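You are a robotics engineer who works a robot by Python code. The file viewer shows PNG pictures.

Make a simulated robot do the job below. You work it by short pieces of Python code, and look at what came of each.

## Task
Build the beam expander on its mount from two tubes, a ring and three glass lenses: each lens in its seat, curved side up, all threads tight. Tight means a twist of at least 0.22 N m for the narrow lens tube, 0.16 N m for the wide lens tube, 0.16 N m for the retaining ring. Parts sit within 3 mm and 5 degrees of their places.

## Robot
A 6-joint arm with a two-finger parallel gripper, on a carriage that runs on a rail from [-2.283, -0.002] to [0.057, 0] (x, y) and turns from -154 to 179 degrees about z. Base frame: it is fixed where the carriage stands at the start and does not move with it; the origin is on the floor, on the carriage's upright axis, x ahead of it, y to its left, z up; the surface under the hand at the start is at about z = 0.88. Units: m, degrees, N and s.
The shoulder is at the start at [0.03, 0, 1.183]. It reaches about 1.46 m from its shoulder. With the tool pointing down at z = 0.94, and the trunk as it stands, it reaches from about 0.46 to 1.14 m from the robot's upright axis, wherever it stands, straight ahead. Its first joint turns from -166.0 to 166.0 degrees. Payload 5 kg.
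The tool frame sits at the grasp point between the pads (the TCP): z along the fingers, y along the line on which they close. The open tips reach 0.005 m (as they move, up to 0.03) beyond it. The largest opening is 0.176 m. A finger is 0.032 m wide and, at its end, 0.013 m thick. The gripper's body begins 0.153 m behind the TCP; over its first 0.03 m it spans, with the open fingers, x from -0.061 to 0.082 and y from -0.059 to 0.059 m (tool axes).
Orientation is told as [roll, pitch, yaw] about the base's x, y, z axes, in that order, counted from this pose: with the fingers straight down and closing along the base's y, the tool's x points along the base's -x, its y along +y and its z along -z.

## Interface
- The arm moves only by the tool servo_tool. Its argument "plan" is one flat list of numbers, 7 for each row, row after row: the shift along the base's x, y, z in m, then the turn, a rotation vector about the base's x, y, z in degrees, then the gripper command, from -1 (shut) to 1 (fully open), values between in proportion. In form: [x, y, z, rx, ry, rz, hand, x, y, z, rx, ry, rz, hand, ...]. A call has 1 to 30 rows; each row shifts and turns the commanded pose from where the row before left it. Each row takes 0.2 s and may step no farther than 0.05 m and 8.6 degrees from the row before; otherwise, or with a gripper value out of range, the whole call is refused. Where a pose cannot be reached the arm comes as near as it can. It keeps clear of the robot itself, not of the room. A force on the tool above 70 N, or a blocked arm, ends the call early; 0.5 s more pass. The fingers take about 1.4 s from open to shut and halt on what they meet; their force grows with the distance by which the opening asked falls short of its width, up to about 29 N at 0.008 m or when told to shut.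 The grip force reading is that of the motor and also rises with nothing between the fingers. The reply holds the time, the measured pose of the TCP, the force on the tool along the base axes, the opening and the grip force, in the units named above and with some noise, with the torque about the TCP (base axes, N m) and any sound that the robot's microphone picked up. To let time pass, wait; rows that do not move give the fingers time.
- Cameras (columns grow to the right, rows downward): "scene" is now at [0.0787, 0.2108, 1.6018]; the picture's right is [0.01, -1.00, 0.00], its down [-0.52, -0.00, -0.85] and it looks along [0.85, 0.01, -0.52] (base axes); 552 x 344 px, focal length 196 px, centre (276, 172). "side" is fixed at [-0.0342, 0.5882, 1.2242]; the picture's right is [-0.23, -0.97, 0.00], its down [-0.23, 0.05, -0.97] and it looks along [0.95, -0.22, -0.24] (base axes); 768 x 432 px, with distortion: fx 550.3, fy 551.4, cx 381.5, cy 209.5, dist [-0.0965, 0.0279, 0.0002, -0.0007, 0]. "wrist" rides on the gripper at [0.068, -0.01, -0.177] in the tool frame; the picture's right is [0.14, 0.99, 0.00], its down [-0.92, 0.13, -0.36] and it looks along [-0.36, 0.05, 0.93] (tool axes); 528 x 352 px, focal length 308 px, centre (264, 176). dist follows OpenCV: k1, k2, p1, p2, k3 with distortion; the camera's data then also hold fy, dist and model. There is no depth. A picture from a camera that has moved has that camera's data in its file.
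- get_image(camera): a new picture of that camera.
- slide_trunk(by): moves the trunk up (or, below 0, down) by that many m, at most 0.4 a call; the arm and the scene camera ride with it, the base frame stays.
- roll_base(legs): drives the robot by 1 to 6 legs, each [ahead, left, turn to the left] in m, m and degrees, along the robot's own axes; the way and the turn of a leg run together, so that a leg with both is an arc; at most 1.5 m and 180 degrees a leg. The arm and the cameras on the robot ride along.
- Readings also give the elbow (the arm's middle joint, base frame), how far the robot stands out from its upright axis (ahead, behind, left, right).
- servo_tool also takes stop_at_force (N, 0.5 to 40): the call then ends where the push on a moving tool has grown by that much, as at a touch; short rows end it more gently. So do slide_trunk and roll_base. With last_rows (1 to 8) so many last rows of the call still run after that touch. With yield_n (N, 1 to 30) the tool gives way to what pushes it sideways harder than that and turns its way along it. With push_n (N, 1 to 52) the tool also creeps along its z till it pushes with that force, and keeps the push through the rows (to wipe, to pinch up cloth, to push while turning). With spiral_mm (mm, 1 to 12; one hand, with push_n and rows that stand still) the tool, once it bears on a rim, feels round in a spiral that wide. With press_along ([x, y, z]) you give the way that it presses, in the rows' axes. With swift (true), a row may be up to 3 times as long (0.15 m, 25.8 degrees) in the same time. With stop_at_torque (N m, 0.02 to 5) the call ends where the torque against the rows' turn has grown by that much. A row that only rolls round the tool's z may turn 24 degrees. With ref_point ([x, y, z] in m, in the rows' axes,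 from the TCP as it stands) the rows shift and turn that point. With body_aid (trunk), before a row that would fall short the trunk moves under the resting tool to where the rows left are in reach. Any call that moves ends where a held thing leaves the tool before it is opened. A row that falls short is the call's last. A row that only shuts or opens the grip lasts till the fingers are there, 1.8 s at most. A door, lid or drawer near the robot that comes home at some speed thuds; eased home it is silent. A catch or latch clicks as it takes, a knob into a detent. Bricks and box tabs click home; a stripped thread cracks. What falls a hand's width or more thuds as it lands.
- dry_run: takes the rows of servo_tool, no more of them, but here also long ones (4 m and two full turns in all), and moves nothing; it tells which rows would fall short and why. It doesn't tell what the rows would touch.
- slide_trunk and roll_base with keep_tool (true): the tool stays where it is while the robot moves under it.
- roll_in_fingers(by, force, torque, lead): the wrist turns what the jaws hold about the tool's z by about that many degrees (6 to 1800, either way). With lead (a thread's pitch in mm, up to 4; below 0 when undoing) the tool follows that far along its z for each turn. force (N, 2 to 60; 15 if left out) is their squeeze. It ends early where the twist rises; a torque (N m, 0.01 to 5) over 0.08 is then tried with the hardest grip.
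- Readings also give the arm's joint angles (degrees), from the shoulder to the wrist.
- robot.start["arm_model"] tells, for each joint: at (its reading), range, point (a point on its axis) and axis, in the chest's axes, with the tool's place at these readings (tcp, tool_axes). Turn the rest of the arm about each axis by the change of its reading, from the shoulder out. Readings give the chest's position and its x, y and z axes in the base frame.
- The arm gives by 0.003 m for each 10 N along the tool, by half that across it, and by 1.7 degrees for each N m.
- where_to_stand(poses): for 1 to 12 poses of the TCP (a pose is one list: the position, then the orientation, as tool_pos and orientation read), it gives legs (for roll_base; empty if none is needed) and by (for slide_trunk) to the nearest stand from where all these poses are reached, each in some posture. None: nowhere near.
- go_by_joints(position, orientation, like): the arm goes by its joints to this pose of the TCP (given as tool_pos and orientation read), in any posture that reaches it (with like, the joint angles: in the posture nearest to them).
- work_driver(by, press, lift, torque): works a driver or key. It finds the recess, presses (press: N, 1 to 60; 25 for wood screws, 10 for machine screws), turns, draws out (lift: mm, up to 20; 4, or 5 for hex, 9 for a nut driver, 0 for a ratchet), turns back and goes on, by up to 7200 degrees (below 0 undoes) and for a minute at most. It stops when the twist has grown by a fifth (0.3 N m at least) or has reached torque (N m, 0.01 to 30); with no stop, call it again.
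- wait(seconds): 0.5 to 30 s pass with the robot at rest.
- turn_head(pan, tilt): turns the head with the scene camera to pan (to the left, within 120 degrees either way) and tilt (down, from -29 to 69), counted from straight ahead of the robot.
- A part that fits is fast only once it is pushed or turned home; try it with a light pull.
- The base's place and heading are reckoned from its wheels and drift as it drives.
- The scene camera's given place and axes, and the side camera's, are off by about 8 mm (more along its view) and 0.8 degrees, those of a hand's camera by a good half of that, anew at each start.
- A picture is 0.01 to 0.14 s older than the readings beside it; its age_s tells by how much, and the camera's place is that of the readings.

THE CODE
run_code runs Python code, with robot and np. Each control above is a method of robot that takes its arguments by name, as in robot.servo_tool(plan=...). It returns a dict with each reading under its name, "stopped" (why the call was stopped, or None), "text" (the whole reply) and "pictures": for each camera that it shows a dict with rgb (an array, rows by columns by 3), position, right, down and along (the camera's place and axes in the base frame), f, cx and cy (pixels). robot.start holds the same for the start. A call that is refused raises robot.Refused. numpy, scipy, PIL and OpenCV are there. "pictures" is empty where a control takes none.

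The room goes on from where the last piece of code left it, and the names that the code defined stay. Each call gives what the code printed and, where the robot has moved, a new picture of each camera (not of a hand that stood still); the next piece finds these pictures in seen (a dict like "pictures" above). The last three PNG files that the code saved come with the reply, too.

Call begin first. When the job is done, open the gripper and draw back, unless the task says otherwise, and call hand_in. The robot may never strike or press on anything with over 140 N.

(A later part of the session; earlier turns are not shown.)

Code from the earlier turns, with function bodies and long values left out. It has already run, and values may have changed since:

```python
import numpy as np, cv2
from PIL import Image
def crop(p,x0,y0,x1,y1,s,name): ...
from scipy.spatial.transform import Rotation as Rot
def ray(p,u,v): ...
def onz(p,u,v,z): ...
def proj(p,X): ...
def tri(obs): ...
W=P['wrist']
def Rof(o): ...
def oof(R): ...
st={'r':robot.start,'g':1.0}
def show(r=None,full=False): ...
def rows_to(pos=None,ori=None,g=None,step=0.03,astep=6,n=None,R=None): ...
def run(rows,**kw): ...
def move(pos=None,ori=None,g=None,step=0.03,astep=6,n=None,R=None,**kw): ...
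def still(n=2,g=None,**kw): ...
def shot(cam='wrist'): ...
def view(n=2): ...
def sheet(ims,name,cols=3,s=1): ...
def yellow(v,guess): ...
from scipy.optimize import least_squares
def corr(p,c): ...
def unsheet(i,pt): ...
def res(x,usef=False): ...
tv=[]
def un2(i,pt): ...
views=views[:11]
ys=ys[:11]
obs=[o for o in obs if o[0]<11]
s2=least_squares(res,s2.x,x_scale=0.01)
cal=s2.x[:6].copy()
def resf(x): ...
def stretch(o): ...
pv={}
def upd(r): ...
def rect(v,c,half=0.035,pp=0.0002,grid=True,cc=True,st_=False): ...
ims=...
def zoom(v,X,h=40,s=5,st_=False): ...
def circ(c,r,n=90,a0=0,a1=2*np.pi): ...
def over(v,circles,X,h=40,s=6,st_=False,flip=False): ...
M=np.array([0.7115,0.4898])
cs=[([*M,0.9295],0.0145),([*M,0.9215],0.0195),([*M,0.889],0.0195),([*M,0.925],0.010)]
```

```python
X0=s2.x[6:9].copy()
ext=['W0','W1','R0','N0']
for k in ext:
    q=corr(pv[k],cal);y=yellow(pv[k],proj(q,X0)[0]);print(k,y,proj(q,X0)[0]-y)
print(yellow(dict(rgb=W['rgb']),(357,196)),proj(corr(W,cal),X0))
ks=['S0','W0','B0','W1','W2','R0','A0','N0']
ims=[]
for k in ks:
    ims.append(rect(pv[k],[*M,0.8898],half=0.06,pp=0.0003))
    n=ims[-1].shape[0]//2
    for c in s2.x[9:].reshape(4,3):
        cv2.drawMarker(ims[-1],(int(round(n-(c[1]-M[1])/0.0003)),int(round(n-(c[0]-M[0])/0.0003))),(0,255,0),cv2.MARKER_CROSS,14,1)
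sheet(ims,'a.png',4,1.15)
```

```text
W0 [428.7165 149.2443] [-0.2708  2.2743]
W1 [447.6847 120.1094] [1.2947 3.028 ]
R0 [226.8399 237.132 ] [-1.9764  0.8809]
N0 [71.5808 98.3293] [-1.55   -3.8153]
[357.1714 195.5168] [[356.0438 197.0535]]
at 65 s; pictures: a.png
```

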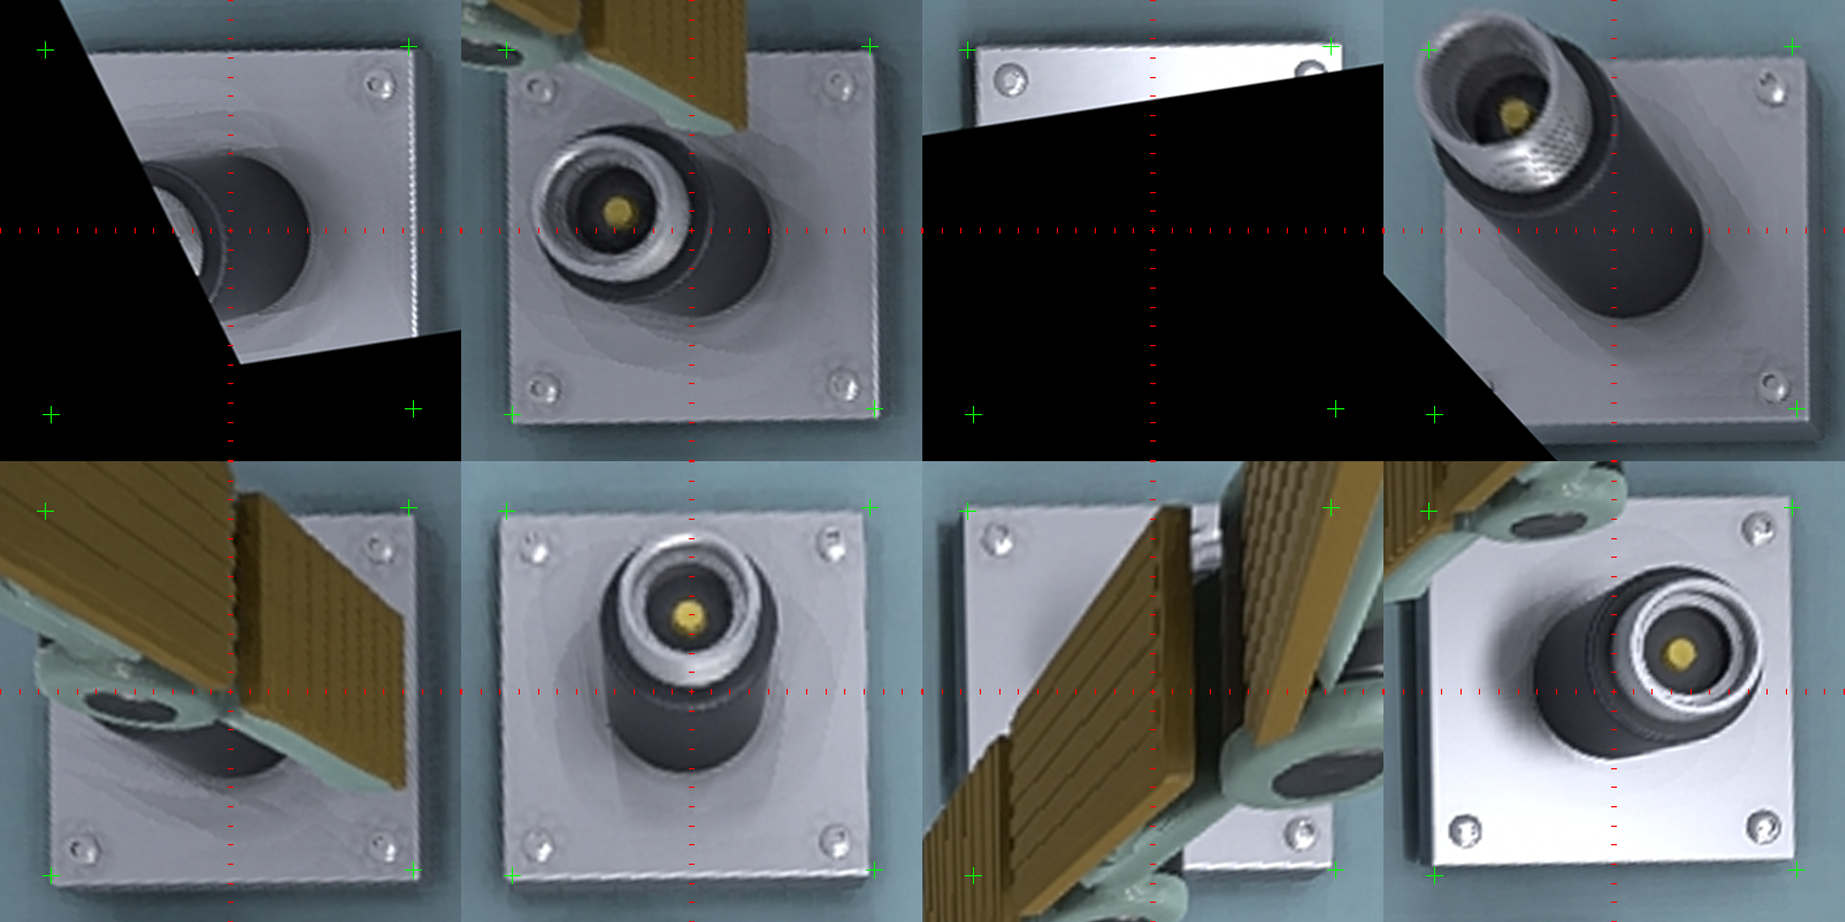

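```python
man={'S0':[(413,49)],'W0':[(873,53),(878,417),(511,423)],'B0':[(976,47),(1341,44)],'W1':[(1805,59),(1809,420)],'W2':[(414,514),(419,879),(54,885)],'R0':[(500,518),(863,511),(869,872),(506,877)],'A0':[(963,507),(1331,866)],'N0':[(1790,496),(1794,857),(1433,863)]}
views=views[:15];ys=ys[:15];obs=[o for o in obs if o[0]<15]
C1=s2.x[9:].reshape(4,3)
for j,k in enumerate(ks):
    q=corr(pv[k],cal);views.append(pv[k]);i=len(views)-1
    ys.append(yellow(pv[k],proj(q,X0)[0]) if k in ext else None)
    for p in man[k]:
        a=(p[0]+.5)/1.15-.5-j%4*401-200;b=(p[1]+.5)/1.15-.5-j//4*401-200
        X=np.array([M[0]-b*0.0003,M[1]-a*0.0003,0.8898])
        obs.append((i,np.argmin(np.linalg.norm(C1-X,axis=1)),proj(q,X)[0]))
views.append(W);ys.append(np.array([357.17,195.52]))
def resf(x,usef=1):
    c=np.r_[x[:6],x[21]*usef];X=x[6:9];Cn=x[9:21].reshape(4,3)
    cv=[corr(v,c) for v in views]
    return np.concatenate([proj(v,X)[0]-y for v,y in zip(cv,ys) if y is not None]+[proj(cv[i],Cn[k])[0]-u for i,k,u in obs]+[[x[21]*(1-usef)]])
for uf in (1,0):
    s3=least_squares(resf,np.r_[s2.x,0],x_scale=0.01,args=(uf,));print(s3.x,np.degrees(s3.x[3:6]),np.std(s3.fun))
    J=s3.jac;print((np.sqrt(np.diag(np.linalg.inv(J.T@J)))*np.std(s3.fun))[[0,1,2,3,4,5,6,7,8,21]])
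print(s3.fun[:40].reshape(-1,2).T)
```

```text
[ 0.0071  0.0014 -0.0116 -0.0067  0.006  -0.0027  0.7118  0.4898  0.9208
  0.6643  0.4423  0.8891  0.664   0.5374  0.8895  0.7594  0.5376  0.8894
  0.7593  0.4423  0.8895 -0.0104] [-0.3825  0.3461 -0.1572] 0.6917907403880209
[0.0006 0.0006 0.0013 0.0019 0.0017 0.0009 0.0002 0.0002 0.0004 0.0049]
[ 0.0068  0.0015 -0.0143 -0.006   0.0067 -0.0025  0.7118  0.4898  0.9208
  0.6643  0.4423  0.8889  0.664   0.5373  0.8894  0.7593  0.5375  0.8892
  0.7592  0.4423  0.8894  0.    ] [-0.343   0.3861 -0.1442] 0.6993828476035787
[0.0005 0.0006 0.0003 0.0019 0.0016 0.0009 0.0002 0.0002 0.0004 0.6994]
[[ 1.5178 -0.2821 -0.3039  0.2196 -0.5301  1.5137  0.8075  0.5681  0.0029
  -0.2135 -0.574  -0.2246  0.1738  1.0802 -0.4631 -0.783   0.3624 -0.6751
  -0.4065  0.3823]
 [-0.0019 -0.7946  0.4213 -0.8297  0.6387 -0.3248  0.8581 -1.005   0.04
  -0.1793 -1.0496  0.2128  0.0105  0.9701  0.2729  0.2165  0.1005  0.8305
  -0.9083  0.408 ]]
at 65 s; pictures: none, as the robot has not moved
```

```python
cal=s3.x[:6].copy();M=np.array([0.7118,0.4898])
def G(gap): return gap/0.0882-1
move([0.76,0.55,1.02],[0,0,0])
move([0.81,0.37,1.0],[0,0,0],g=G(0.026))
still(5)
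move([0.81,0.37,0.93],[0,0,0]);v=view(3);show()
crop(v,180,90,380,240,5,'a.png')
pv['g26']=v
```

```text
t 70.6 pos [0.8105, 0.3716, 0.9292] ori [0.0, 0.1, 0.0] F [0.6, 0.6, 0.5] T [0.01, -0.03, -0.02] gap 0.0266 gf 0.1 stop None
at 71 s; pictures: scene, wrist, side, a.png
```

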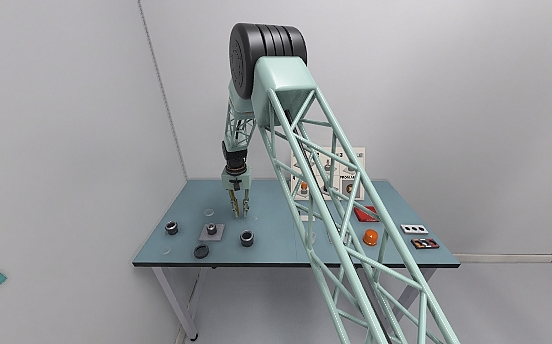

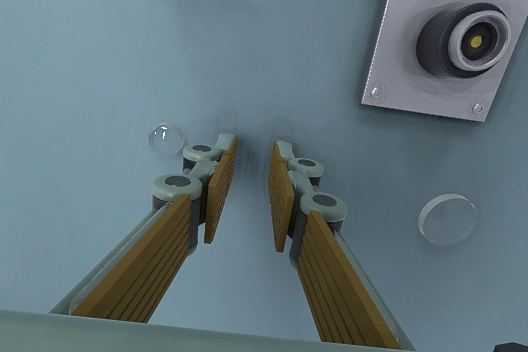

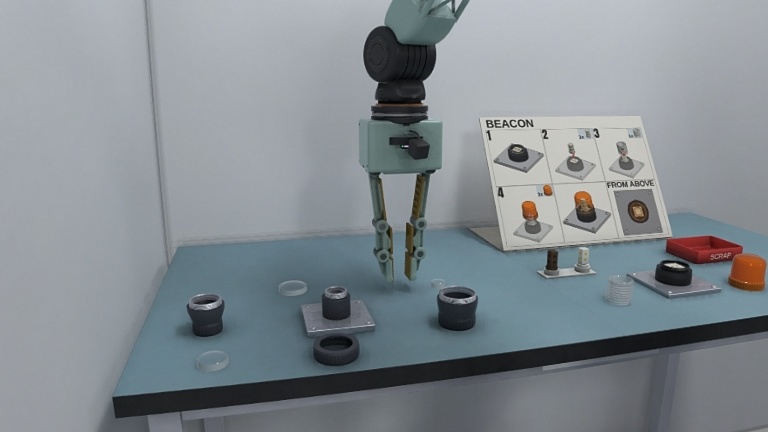

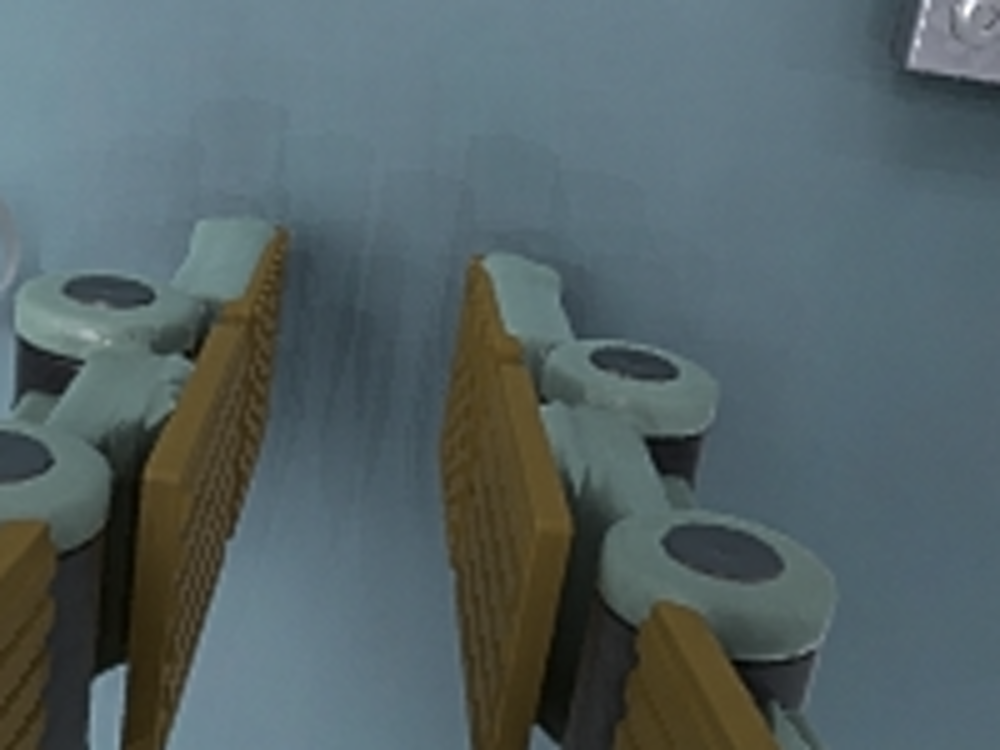

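```python
def avgpos(n=5):
    ps=[];fs=[];os=[];ts=[]
    for i in range(n):
        r=still(2);ps.append(r['tool_pos']);fs.append(r.get('mean force',r['force']));os.append(r['orientation']);ts.append(r['ft_torque'])
    return np.mean(ps,0),np.mean(os,0),np.mean(fs,0),np.mean(ts,0)
print(avgpos())
r=run([[0,0,-0.001,0,0,0,st['g']]]*30,stop_at_force=3);show(r,True)
print(avgpos())
```

```text
(array([0.8105, 0.3716, 0.9292]), array([0. , 0.1, 0. ]), array([-0.088, -0.024, -0.156]), array([ 0.008, -0.004,  0.004]))
STOP stopped in row 23: the force on the tool changed by as much as was asked; the commanded pose now lies on the row's line, as far along as the tool got
time_s: 78.2
tool_pos: [0.8111, 0.3688, 0.9092]
orientation: [0.0, 0.1, 0.0]
force: [0.1, 0.4, -0.5]
ft_torque: [-0.01, 0.0, -0.06]
finger_gap: 0.0266
grasp_force: 0.0
joint angles: [-25.3, 49.6, 0.0, 89.7, 0.2, 40.8, 25.2]
elbow: [0.5042, 0.2255, 1.5702]
joints allow a turn about the tool's z of: [140.0, -190.0]
trunk travel left (down, up): [-0.15, 0.2]
robot x, y, heading: [0.0034, 0.0009, -0.2]
stands out: [0.883, 2.513, 0.434, 0.247]
chest position: [0.0004, 0.0011, 1.1829]
chest axes: [[1.0, 0.0, 0.0], [0.0, 1.0, 0.0], [0.0, 0.0, 1.0]]
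head pan, tilt: [0.5, 31.5]
stopped in row 23: the force on the tool changed by as much as was asked; the commanded pose now lies on the row's line, as far along as the tool got
(array([0.8111, 0.3688, 0.9092]), array([0. , 0.1, 0. ]), array([-0.196, -0.074,  0.07 ]), array([ 0.  ,  0.01, -0.02]))
at 81 s; pictures: scene, wrist, side
```

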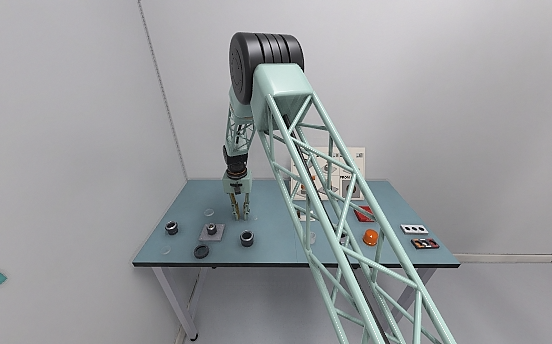

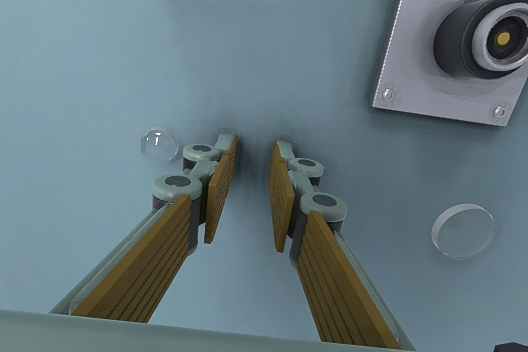

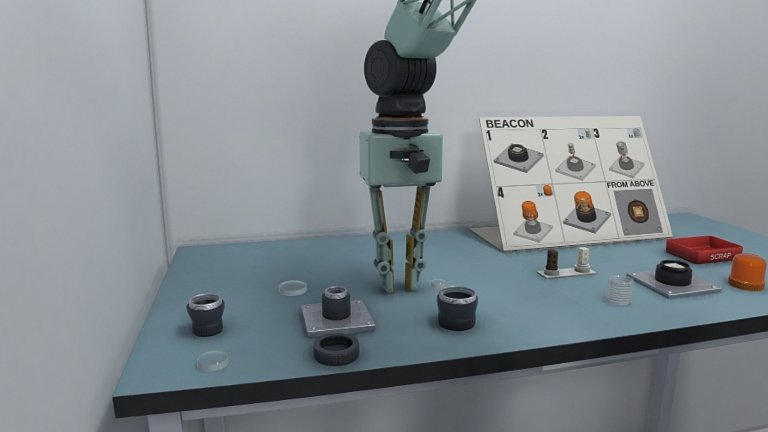

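```python
allv=[v for v in views if 'ori' in v]+[pv[k] for k in ['B1','S1','g26']]
tc=np.mean([Rof(v['ori']).T@(v['position']-v['tool_pos']) for v in allv],0)
Rtc=Rot.from_matrix([Rof(v['ori']).T@np.stack([v['right'],v['down'],v['along']],1) for v in allv]).mean().as_matrix()
print(tc,Rtc)
def campose(v):
    Rc=np.stack([v['right'],v['down'],v['along']],1);R=Rot.from_matrix(Rc@Rtc.T).as_matrix()
    return v['position']-R@tc,oof(R)
for k,v in pv.items(): print(k,v['tool_pos'],v['ori'],*campose(v))
for i in range(3):
    v=view();print(v['tool_pos'],*campose(v),v['position'],v['along'])
```

```text
[ 0.0682 -0.01   -0.1772] [[ 0.1381 -0.9231 -0.3588]
 [ 0.9904  0.1288  0.0501]
 [-0.     -0.3623  0.9321]]
S0 [0.8157 0.3058 0.9569] [-0.3 -0.1 -0.1] [0.8158 0.3056 0.9571] [-0.2826 -0.09   -0.1395]
W0 [0.7354 0.3521 0.966 ] [ 0.1 -0.1  0.3] [0.7342 0.3526 0.966 ] [ 0.0371 -0.1705  0.3793]
B0 [0.8484 0.5449 0.9578] [ 0.  -0.1 -0.2] [0.8483 0.5441 0.9587] [ 0.0969 -0.0391 -0.212 ]
B1 [0.8494 0.5454 0.9619] [  0.1 -39.8   0. ] [0.8503 0.5469 0.9604] [  0.1452 -39.7377  -0.0458]
W1 [0.7286 0.3565 0.9747] [  0.1 -40.2  -0.1] [0.7295 0.3552 0.9739] [  0.0598 -40.1128  -0.2536]
S1 [0.8184 0.2685 0.9592] [  0.  -39.9   0.1] [0.8171 0.2693 0.9597] [ -0.1266 -39.9043   0.1049]
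W2 [0.6808 0.3203 0.9721] [-0.1 -0.2  0. ] [0.6802 0.3188 0.9725] [-0.1392 -0.1212  0.0588]
R0 [0.6239 0.5036 0.9744] [0.1 0.3 0. ] [0.624  0.5044 0.9738] [ 0.076   0.2369 -0.0926]
A0 [0.6303 0.6321 0.9754] [ 0.   0.1 -0.2] [0.6293 0.6307 0.9752] [-0.0225  0.0316 -0.2253]
N0 [0.7298 0.6426 0.9866] [ 0.   0.  -0.3] [0.7307 0.642  0.9862] [ 0.0327 -0.0108 -0.1527]
g26 [0.8105 0.3716 0.9292] [0.  0.1 0. ] [0.8094 0.3693 0.9289] [-0.0547  0.1685 -0.0582]
[0.8111 0.3688 0.9092] [0.8102 0.3691 0.9078] [-0.0014  0.2502  0.06  ] [0.7428 0.359  1.0853] [ 0.3547  0.0504 -0.9337]
[0.8111 0.3688 0.9092] [0.8102 0.3691 0.9078] [0.0014 0.2506 0.06  ] [0.7428 0.359  1.0853] [ 0.3547  0.0504 -0.9337]
[0.8111 0.3688 0.9092] [0.8102 0.3691 0.9078] [-0.0014  0.2502  0.06  ] [0.7428 0.359  1.0853] [ 0.3547  0.0504 -0.9337]
at 82 s; pictures: scene, wrist, side
```

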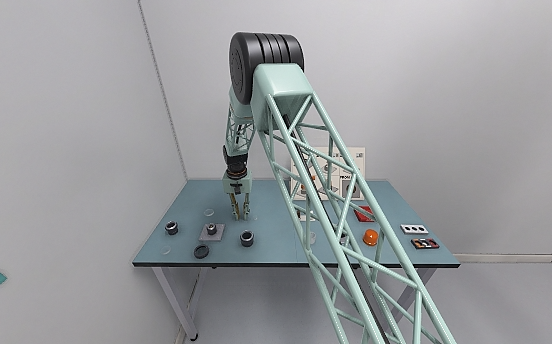

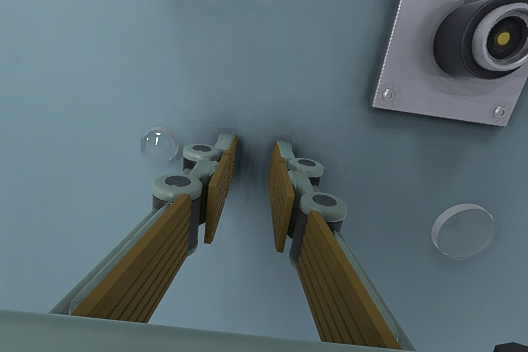

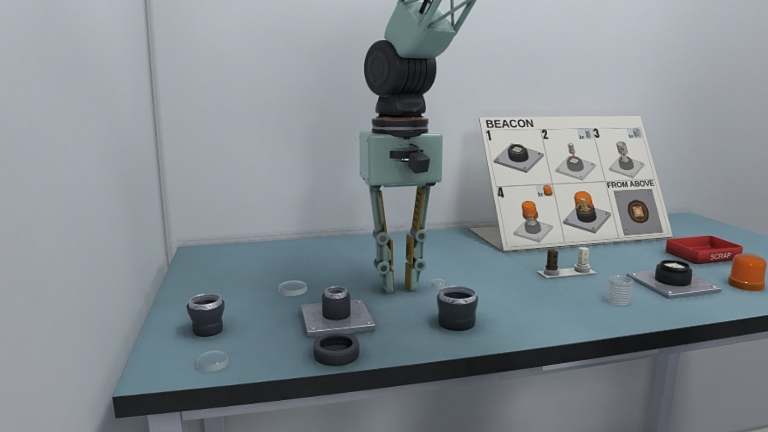

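```python
def here():
    p=robot.get_image(camera='wrist')['pictures']['wrist'];return campose(p)
def mf(n=4):
    r=still(n);return np.array(r['mean force'])
def step(d,rv=(0,0,0),n=1,g=None,**kw):
    return run([list(np.array(d,float)/n)+list(np.array(rv,float)/n)+[st['g'] if g is None else g]]*n,**kw)
def goto(pos,ori=None,g=None,stp=0.03,astep=7,**kw):
    p,o=here();d=np.array(pos)-p
    rv=np.zeros(3) if ori is None else Rot.from_matrix(Rof(ori)@Rof(o).T).as_rotvec(degrees=True)
    n=max(1,int(np.ceil(np.linalg.norm(d)/stp)),int(np.ceil(np.linalg.norm(rv)/astep)))
    return step(d,rv,n,g,**kw)
for i in range(5):
    step([0,0,-0.0004]);f=mf();print(here()[0],f,st['r']['tool_pos'])
    if f[2]>3:break
step([0,0,0.03],n=2)
goto([0.81,0.302,0.94],[0,0,0],g=G(0.045));v=view(4);print(campose(v));pv['S2']=v
sheet([rect(v,[0.8107,0.3015,0.888],half=0.03,pp=0.0001,st_=1),rect(pv['S0'],[0.8107,0.3015,0.888],half=0.03,pp=0.0001,st_=1),rect(pv['g26'],[0.8107,0.3015,0.888],half=0.03,pp=0.0001,st_=1)],'a.png')
```

```text
[0.8102 0.3691 0.9078] [0.15 0.13 0.04] [0.8111, 0.3688, 0.9092]
[0.8102 0.3691 0.9078] [-0.02  0.05  0.37] [0.8111, 0.3688, 0.9092]
[0.8102 0.3691 0.9078] [-0.18 -0.14  0.12] [0.8111, 0.3688, 0.9092]
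[0.8101 0.3691 0.9078] [-0.26  0.2   2.23] [0.8111, 0.3688, 0.9091]
[0.8101 0.3691 0.9078] [ 0.01 -0.32  2.47] [0.8111, 0.3688, 0.9091]
(array([0.8118, 0.303 , 0.9402]), array([0.0602, 0.1623, 0.1132]))
at 91 s; pictures: scene, wrist, side, a.png
```

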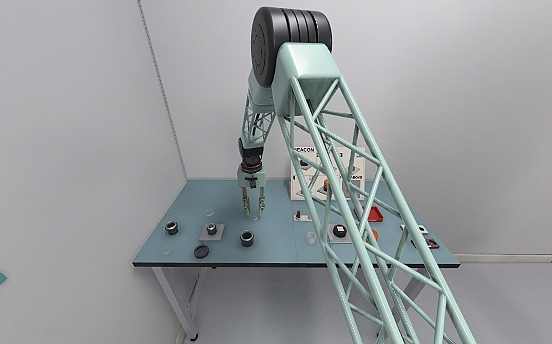

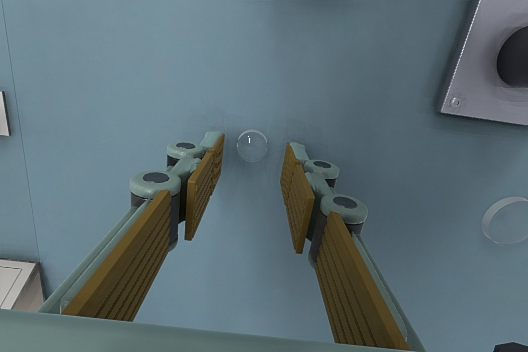

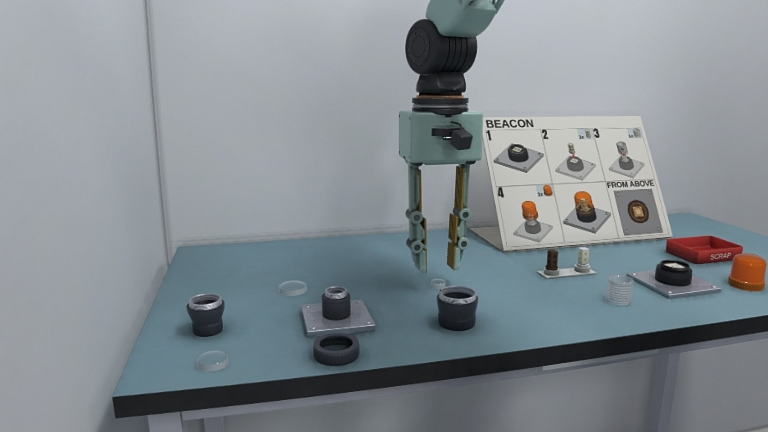

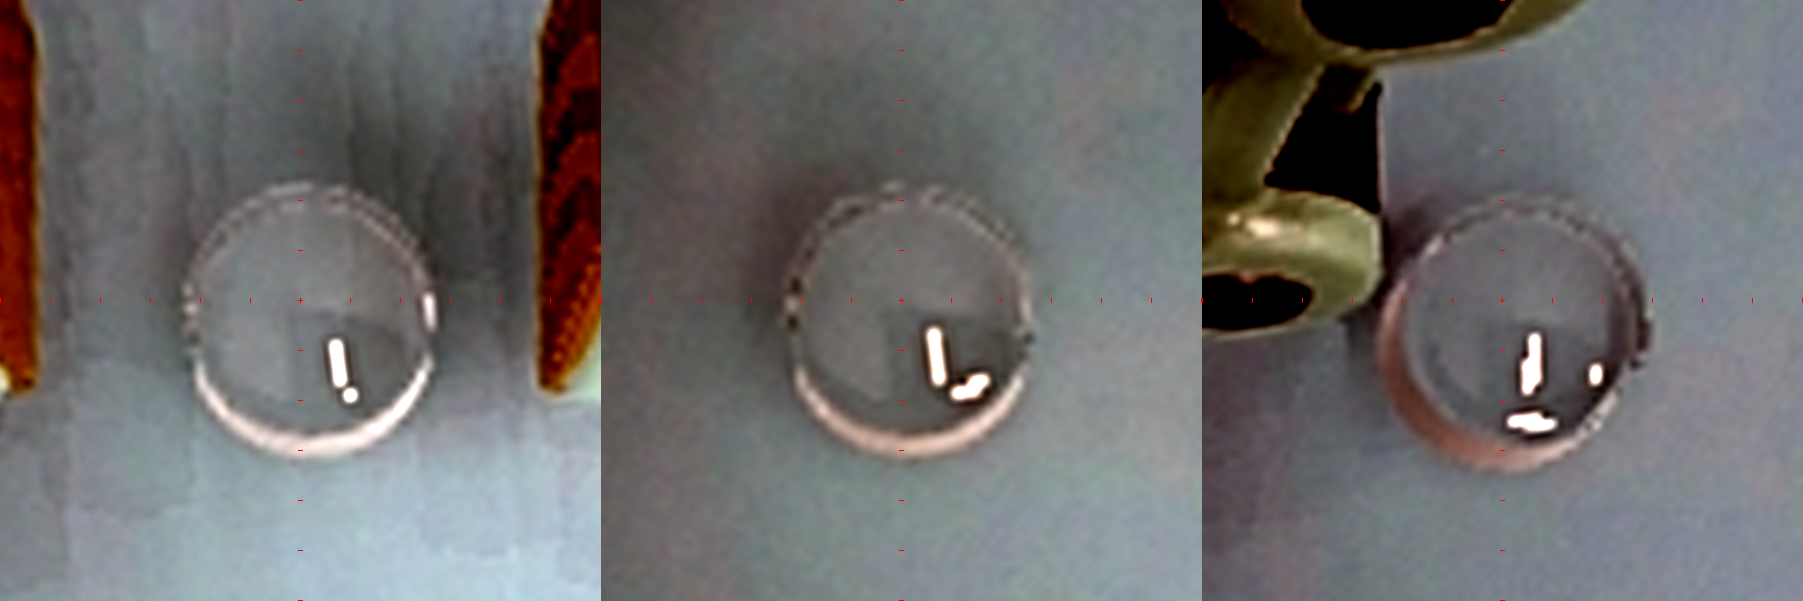

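```python
ZT=0.9078
def fine(pos,ori=[0,0,0],tol=0.0004,it=5,verbose=True,axes=(1,1,1)):
    for i in range(it):
        p,o=here();e=(np.array(pos)-p)*np.array(axes)
        eo=Rot.from_matrix(Rof(ori)@Rof(o).T).as_rotvec(degrees=True)
        if np.abs(e).max()<tol and np.abs(eo).max()<0.35:break
        step(e,eo*(np.abs(eo)>0.2));still(2)
    p,o=here()
    if verbose:print('fine',i,p,o,st['r']['force'])
    return p,o
goto([0.810,0.3005,0.925],[0,0,0],g=G(0.036));still(2)
fine([0.810,0.3005,0.925])
goto([0.810,0.3005,ZT+0.004],stp=0.004,stop_at_force=4);still(2)
fine([0.810,0.3005,ZT+0.004])
v=view();pv['S3']=v;print(campose(v))
sheet([rect(v,[0.810,0.3005,0.888],half=0.03,pp=0.0001,st_=1),rect(v,[0.810,0.3005,0.888],half=0.03,pp=0.0001)],'a.png',2)
```

```text
fine 3 [0.81   0.3005 0.9247] [ 0.0776  0.2141 -0.0478] [1.1, -0.7, 0.3]
fine 4 [0.8085 0.2999 0.9119] [-0.039   0.1883  0.0467] [0.2, 0.0, 1.2]
(array([0.8085, 0.2999, 0.9119]), array([-0.0376,  0.1857,  0.0412]))
at 103 s; pictures: scene, wrist, side, a.png
```

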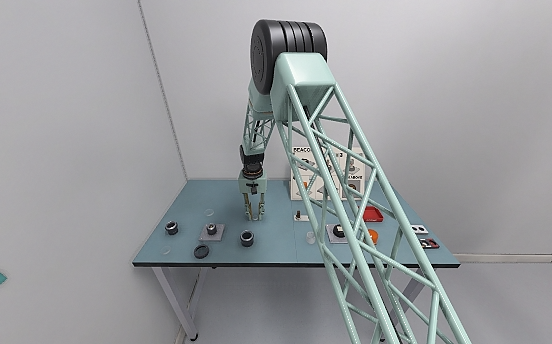

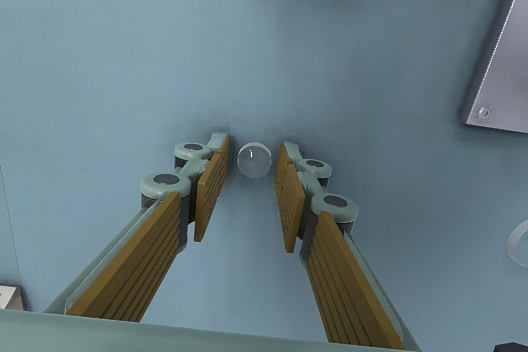

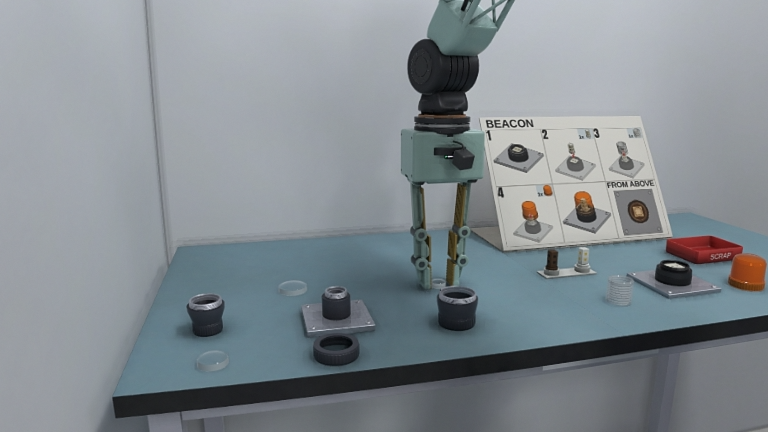

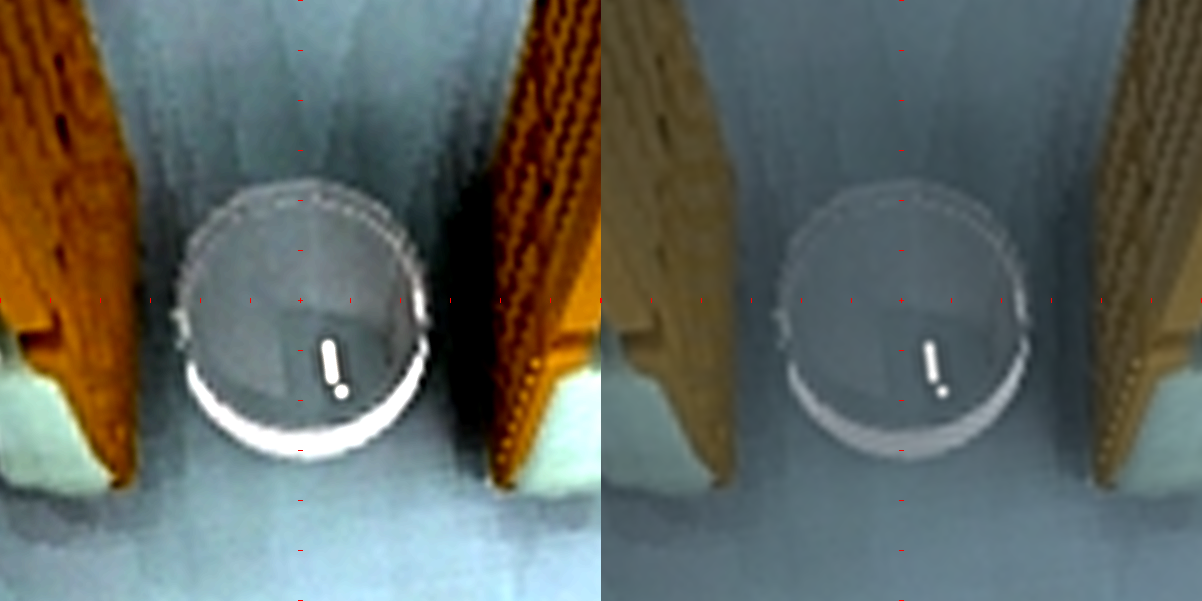

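```python
still(1,g=G(0.0205));still(4);show();print(here())
v=view();pv['S4']=v
step([0,0,0.02],n=4);show()
step([0,0,0.05],n=3);v=view();pv['S5']=v;show()
p,o=campose(v);p4,_=campose(pv['S4'])
sheet([rect(pv['S4'],[p4[0],p4[1],0.888],half=0.03,pp=0.0001),rect(v,[p[0],p[1],0.888+p[2]-p4[2]],half=0.03,pp=0.0001)],'a.png',2)
```

```text
t 104.6 pos [0.8083, 0.3007, 0.9107] ori [0.1, -0.1, 0.1] F [0.0, 0.0, 1.1] T [0.01, -0.02, -0.01] gap 0.0247 gf 11.1 stop None
(array([0.8087, 0.2998, 0.9112]), array([ 0.1051, -0.3422,  0.047 ]))
t 106.4 pos [0.8084, 0.2991, 0.9309] ori [0.1, -0.1, 0.1] F [0.5, 0.1, -0.4] T [0.01, 0.03, -0.02] gap 0.0247 gf 11.0 stop None
t 107.9 pos [0.8086, 0.2991, 0.982] ori [0.1, 0.0, 0.0] F [0.3, -0.4, -0.7] T [-0.05, -0.01, -0.03] gap 0.0247 gf 11.4 stop None
at 108 s; pictures: scene, wrist, side, a.png
```

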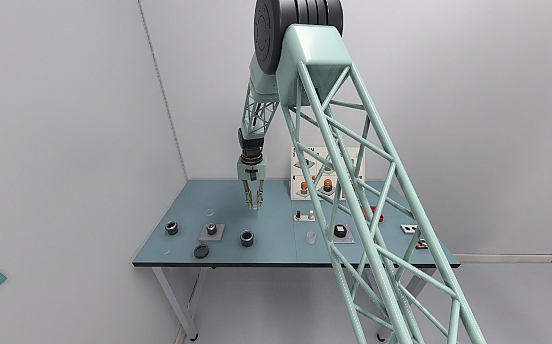

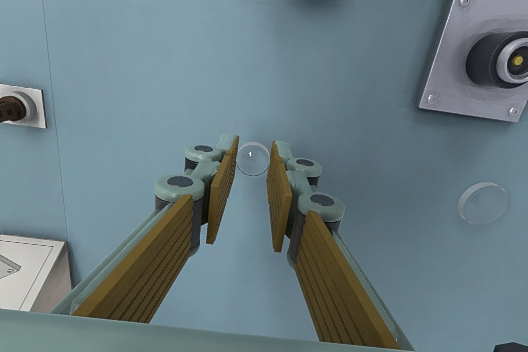

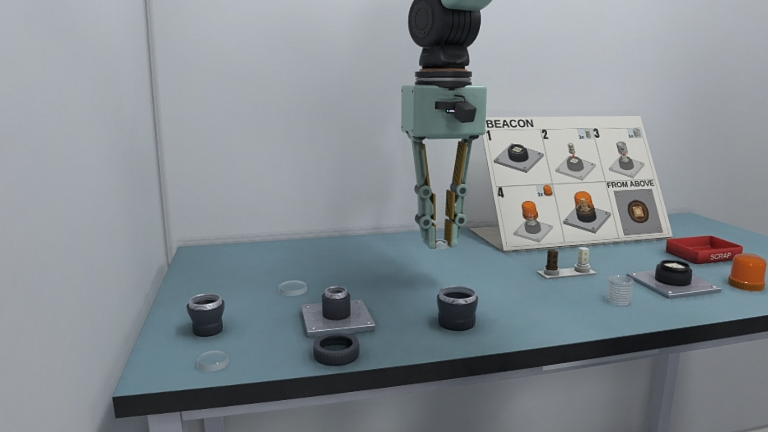

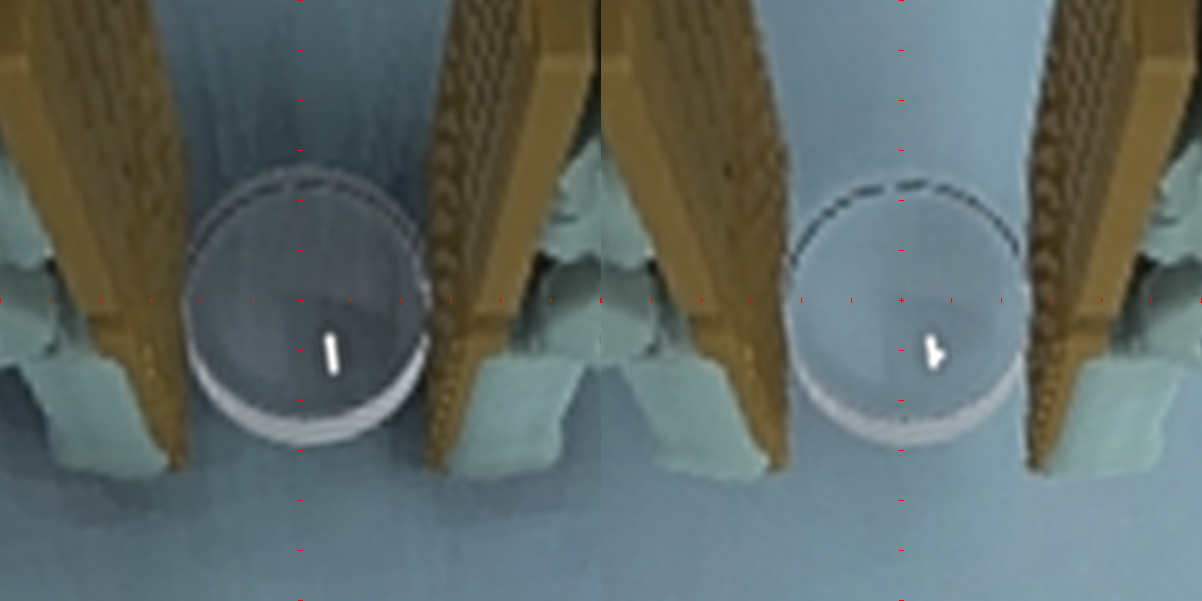

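```python
goto([0.75,0.35,1.1],[0,0,0],stp=0.025)
goto([0.58,0.52,1.25],[0,0,0],stp=0.025);still(3);show()
ims=[robot.get_image(camera='side')['pictures']['side'] for i in range(4)]
sv=dict(ims[0]);sv['rgb']=np.mean([i['rgb'] for i in ims],0).astype(np.uint8)
p,o=here();print(p,o)
Image.fromarray(zoom(sv,p+[0,0,-0.025],h=40,s=12)).save('a.png')
```

```text
t 113.1 pos [0.5804, 0.5212, 1.2489] ori [-0.1, 0.0, -0.1] F [-0.3, 0.2, 0.5] T [-0.01, -0.01, 0.01] gap 0.0247 gf 10.9 stop None
[0.5787 0.5206 1.2492] [-0.1373  0.1214 -0.0257]
at 113 s; pictures: scene, wrist, side, a.png
```

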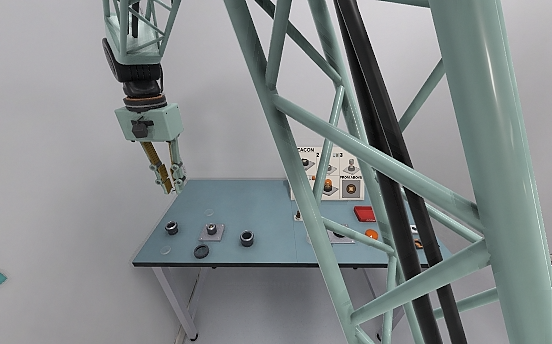

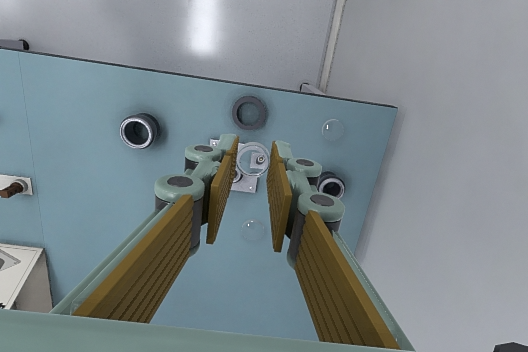

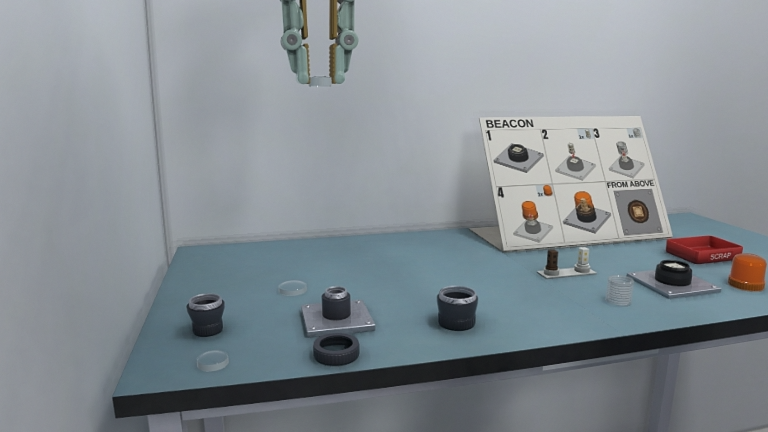

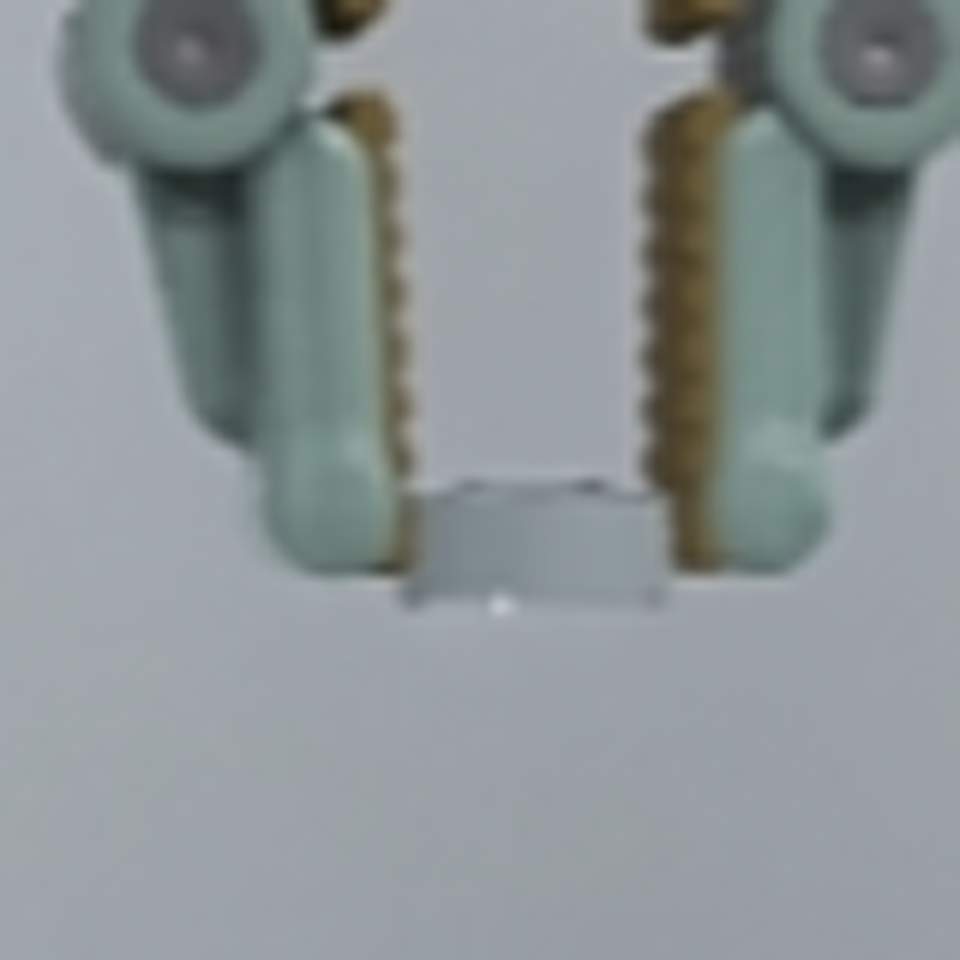

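```python
off=np.array([0.001,-0.0008])
T=M-off
goto([*T,1.02],[0,0,0],stp=0.025)
goto([*T,0.975],[0,0,0],stp=0.015);still(2)
print(here())
goto([*T,0.966],[0,0,0],stp=0.005);v=view(3);p,o=campose(v);print(p,o,T);pv['S6']=v
def drawc(im,c,cs,half,pp):
    n=im.shape[0]//2
    for (x,y),r,col in cs:
        for q in circ([x,y,0],r,48):
            cv2.circle(im,(int(round(n-(q[1]-c[1])/pp)),int(round(n-(q[0]-c[0])/pp))),1,col,-1)
    return im
a=rect(v,[*M,0.927],half=0.03,pp=0.0001);drawc(a,M,[(M,0.0152,(0,255,0))],0.03,0.0001)
b=rect(v,[*M,p[2]-0.032],half=0.03,pp=0.0001);drawc(b,M,[(p[:2]+off,0.0125,(0,255,0))],0.03,0.0001)
c=rect(v,[*M,0.9208],half=0.03,pp=0.0001)
sheet([a,b,c],'a.png',3)
```

```text
(array([0.7078, 0.4917, 0.9773]), array([-0.1694, -0.2991,  0.0016]))
[0.7122 0.4899 0.9636] [ 0.1968 -0.3527 -0.0206] [0.7108 0.4906]
at 119 s; pictures: scene, wrist, side, a.png
```

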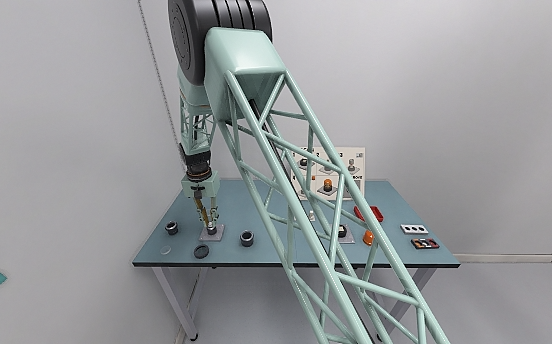

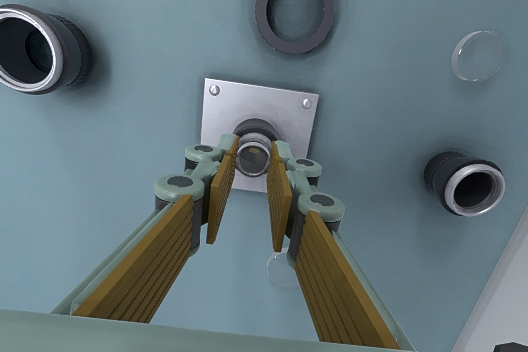

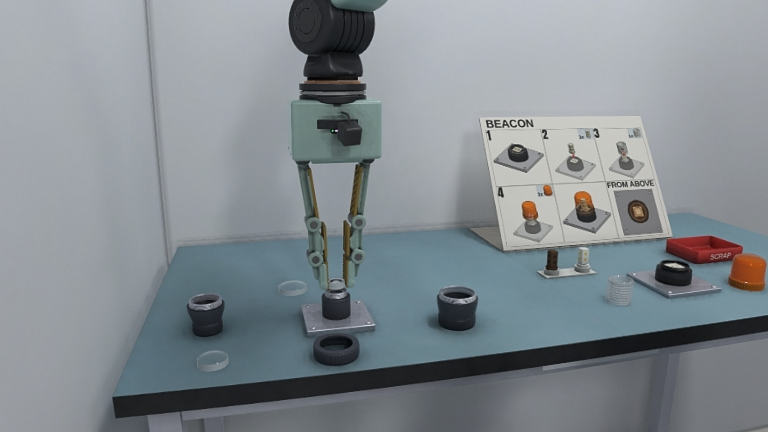

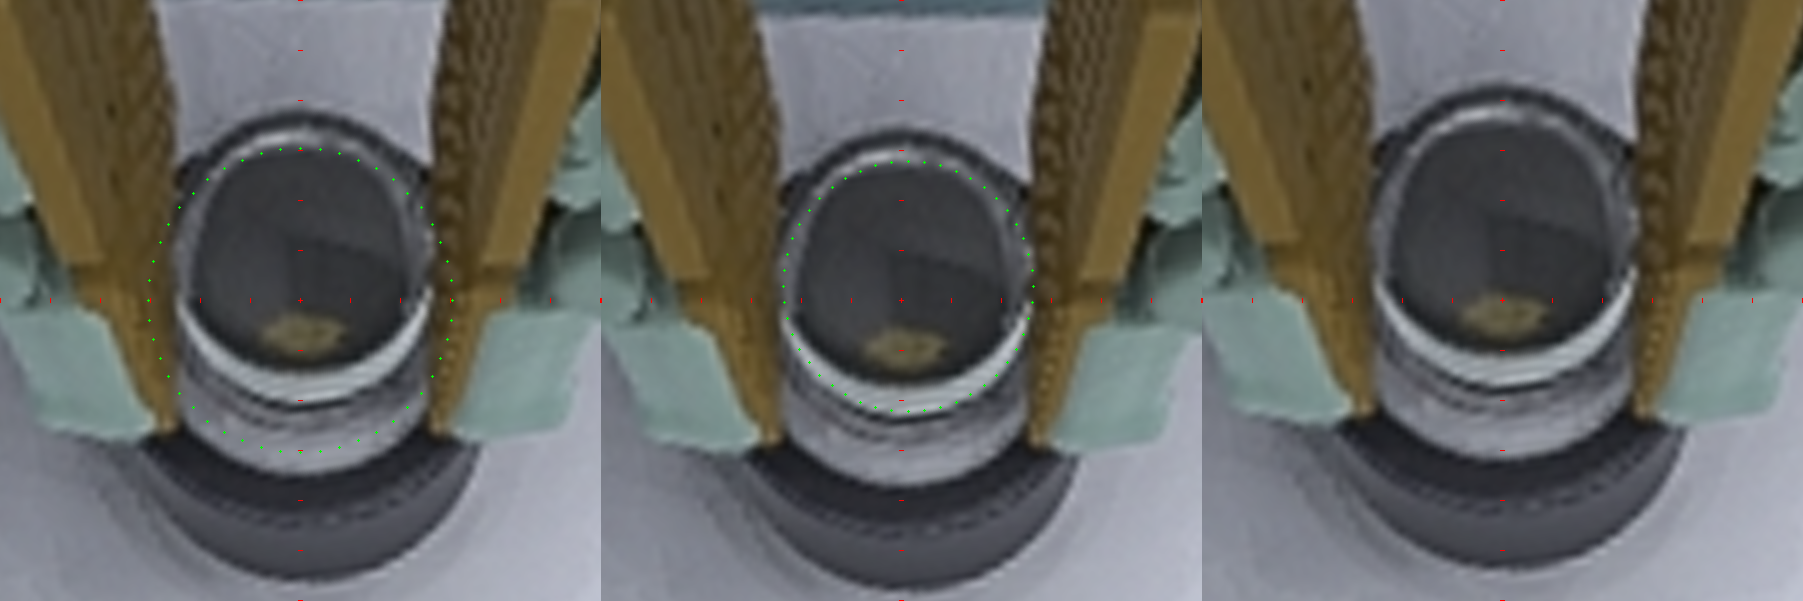

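```python
def fine(pos,ori=[0,0,0],tol=0.0004,it=10,verbose=True,gain=0.7,ztol=None):
    for i in range(it):
        p,o=here();e=(np.array(pos)-p)
        eo=Rot.from_matrix(Rof(ori)@Rof(o).T).as_rotvec(degrees=True)
        if verbose>1:print('  ',e*1000,o)
        if np.abs(e[:2]).max()<tol and abs(e[2])<(ztol or 2*tol) and np.abs(eo).max()<0.45:break
        step(e*gain,eo*(np.abs(eo)>0.25)*0.5);still(1)
    p,o=here()
    if verbose:print('fine',i,p,o,st['r']['force'])
    return p,o
fine([*T,0.9625],verbose=2)
```

```text
[-1.3857  0.6703 -1.098 ] [ 0.1968 -0.3527 -0.0206]
   [ 0.1242 -0.8969 -1.4865] [ 0.3777  0.1034 -0.0144]
   [ 0.3053  0.1365 -0.839 ] [ 0.3932  0.2309 -0.0834]
   [-0.0336  0.7934  0.5939] [-0.1112  0.1805  0.0037]
   [-1.5344  0.9827  0.4949] [-0.292  -0.0123 -0.0217]
   [ 2.2617 -0.8531 -0.2669] [-0.1399  0.2097  0.0336]
   [ 0.0043 -0.3204 -0.0579] [-0.1693  0.1284 -0.0021]
fine 6 [0.7108 0.4909 0.9626] [-0.1693  0.1284 -0.0021] [-0.3, -0.5, 0.2]
at 124 s; pictures: scene, wrist, side
```

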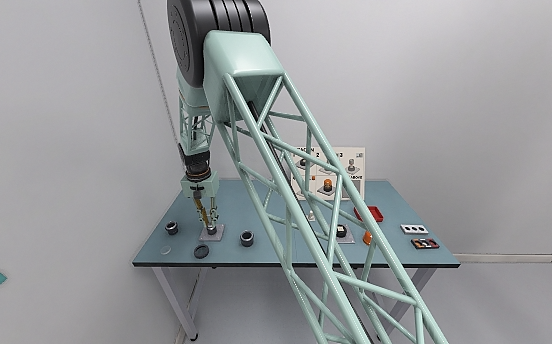

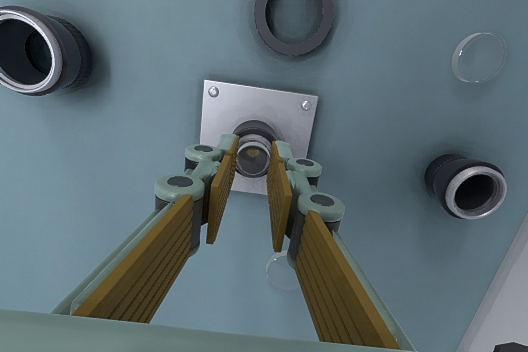

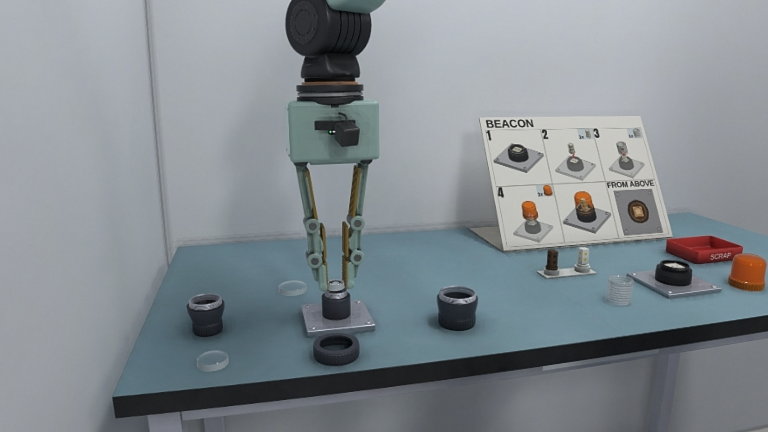

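```python
def descend(T,zmin,fmax=3,dz=0.0008,gain=0.5,n=30):
    for i in range(n):
        p,o=here();e=np.array(T)-p[:2]
        step([*(e*gain),-dz]);f=mf(3);p,o=here()
        print(i,np.round((p[:2]-T)*1000,1),round(p[2],4),np.round(o,1),f,st['r']['finger_gap'])
        if f[2]>fmax or p[2]<zmin or np.hypot(*f[:2])>6:break
descend(T,0.953)
v=view();p,o=campose(v)
a=rect(v,[*M,0.927],half=0.03,pp=0.0001);drawc(a,M,[(M,0.0152,(0,255,0))],0.03,0.0001)
sv=robot.get_image(camera='side')['pictures']['side']
sheet([a,cv2.resize(sv['rgb'][265:315,311:361],(601,601),interpolation=cv2.INTER_CUBIC)],'a.png',2)
```

```text
0 [1.4 1.2] 0.9608 [-0.2  0.2 -0.1] [ 0.1  -0.11  0.18] 0.0247
1 [-0.4  0. ] 0.9607 [-0.2  0.3  0. ] [-0.05 -0.06 -0.31] 0.0247
2 [-0.3  0.1] 0.9607 [-0.2  0.3  0. ] [ 0.32 -0.01 -0.15] 0.0247
3 [-0.4 -1.2] 0.959 [-0.2  0.3 -0. ] [ 0.08  0.29 -0.09] 0.0247
4 [ 0.8 -0.5] 0.9585 [-0.1  0.1 -0.1] [-0.07 -0.04 -0.19] 0.0247
5 [ 0.8 -1.1] 0.9581 [-0.1  0.1  0. ] [0.62 1.28 1.54] 0.0247
6 [0.7 1.2] 0.9574 [-0.3  0.1 -0. ] [ 0.76 -1.25  0.04] 0.0247
7 [1.  0.7] 0.9572 [-0.1  0.1  0. ] [ 3.03 -0.71  2.34] 0.0247
8 [1.  0.7] 0.9572 [-0.1  0.1  0. ] [ 2.55 -0.82  2.06] 0.0247
9 [0.9 0.6] 0.9572 [-0.  0.  0.] [ 3.13 -0.64  4.4 ] 0.0247
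at 136 s; pictures: scene, wrist, side, a.png
```

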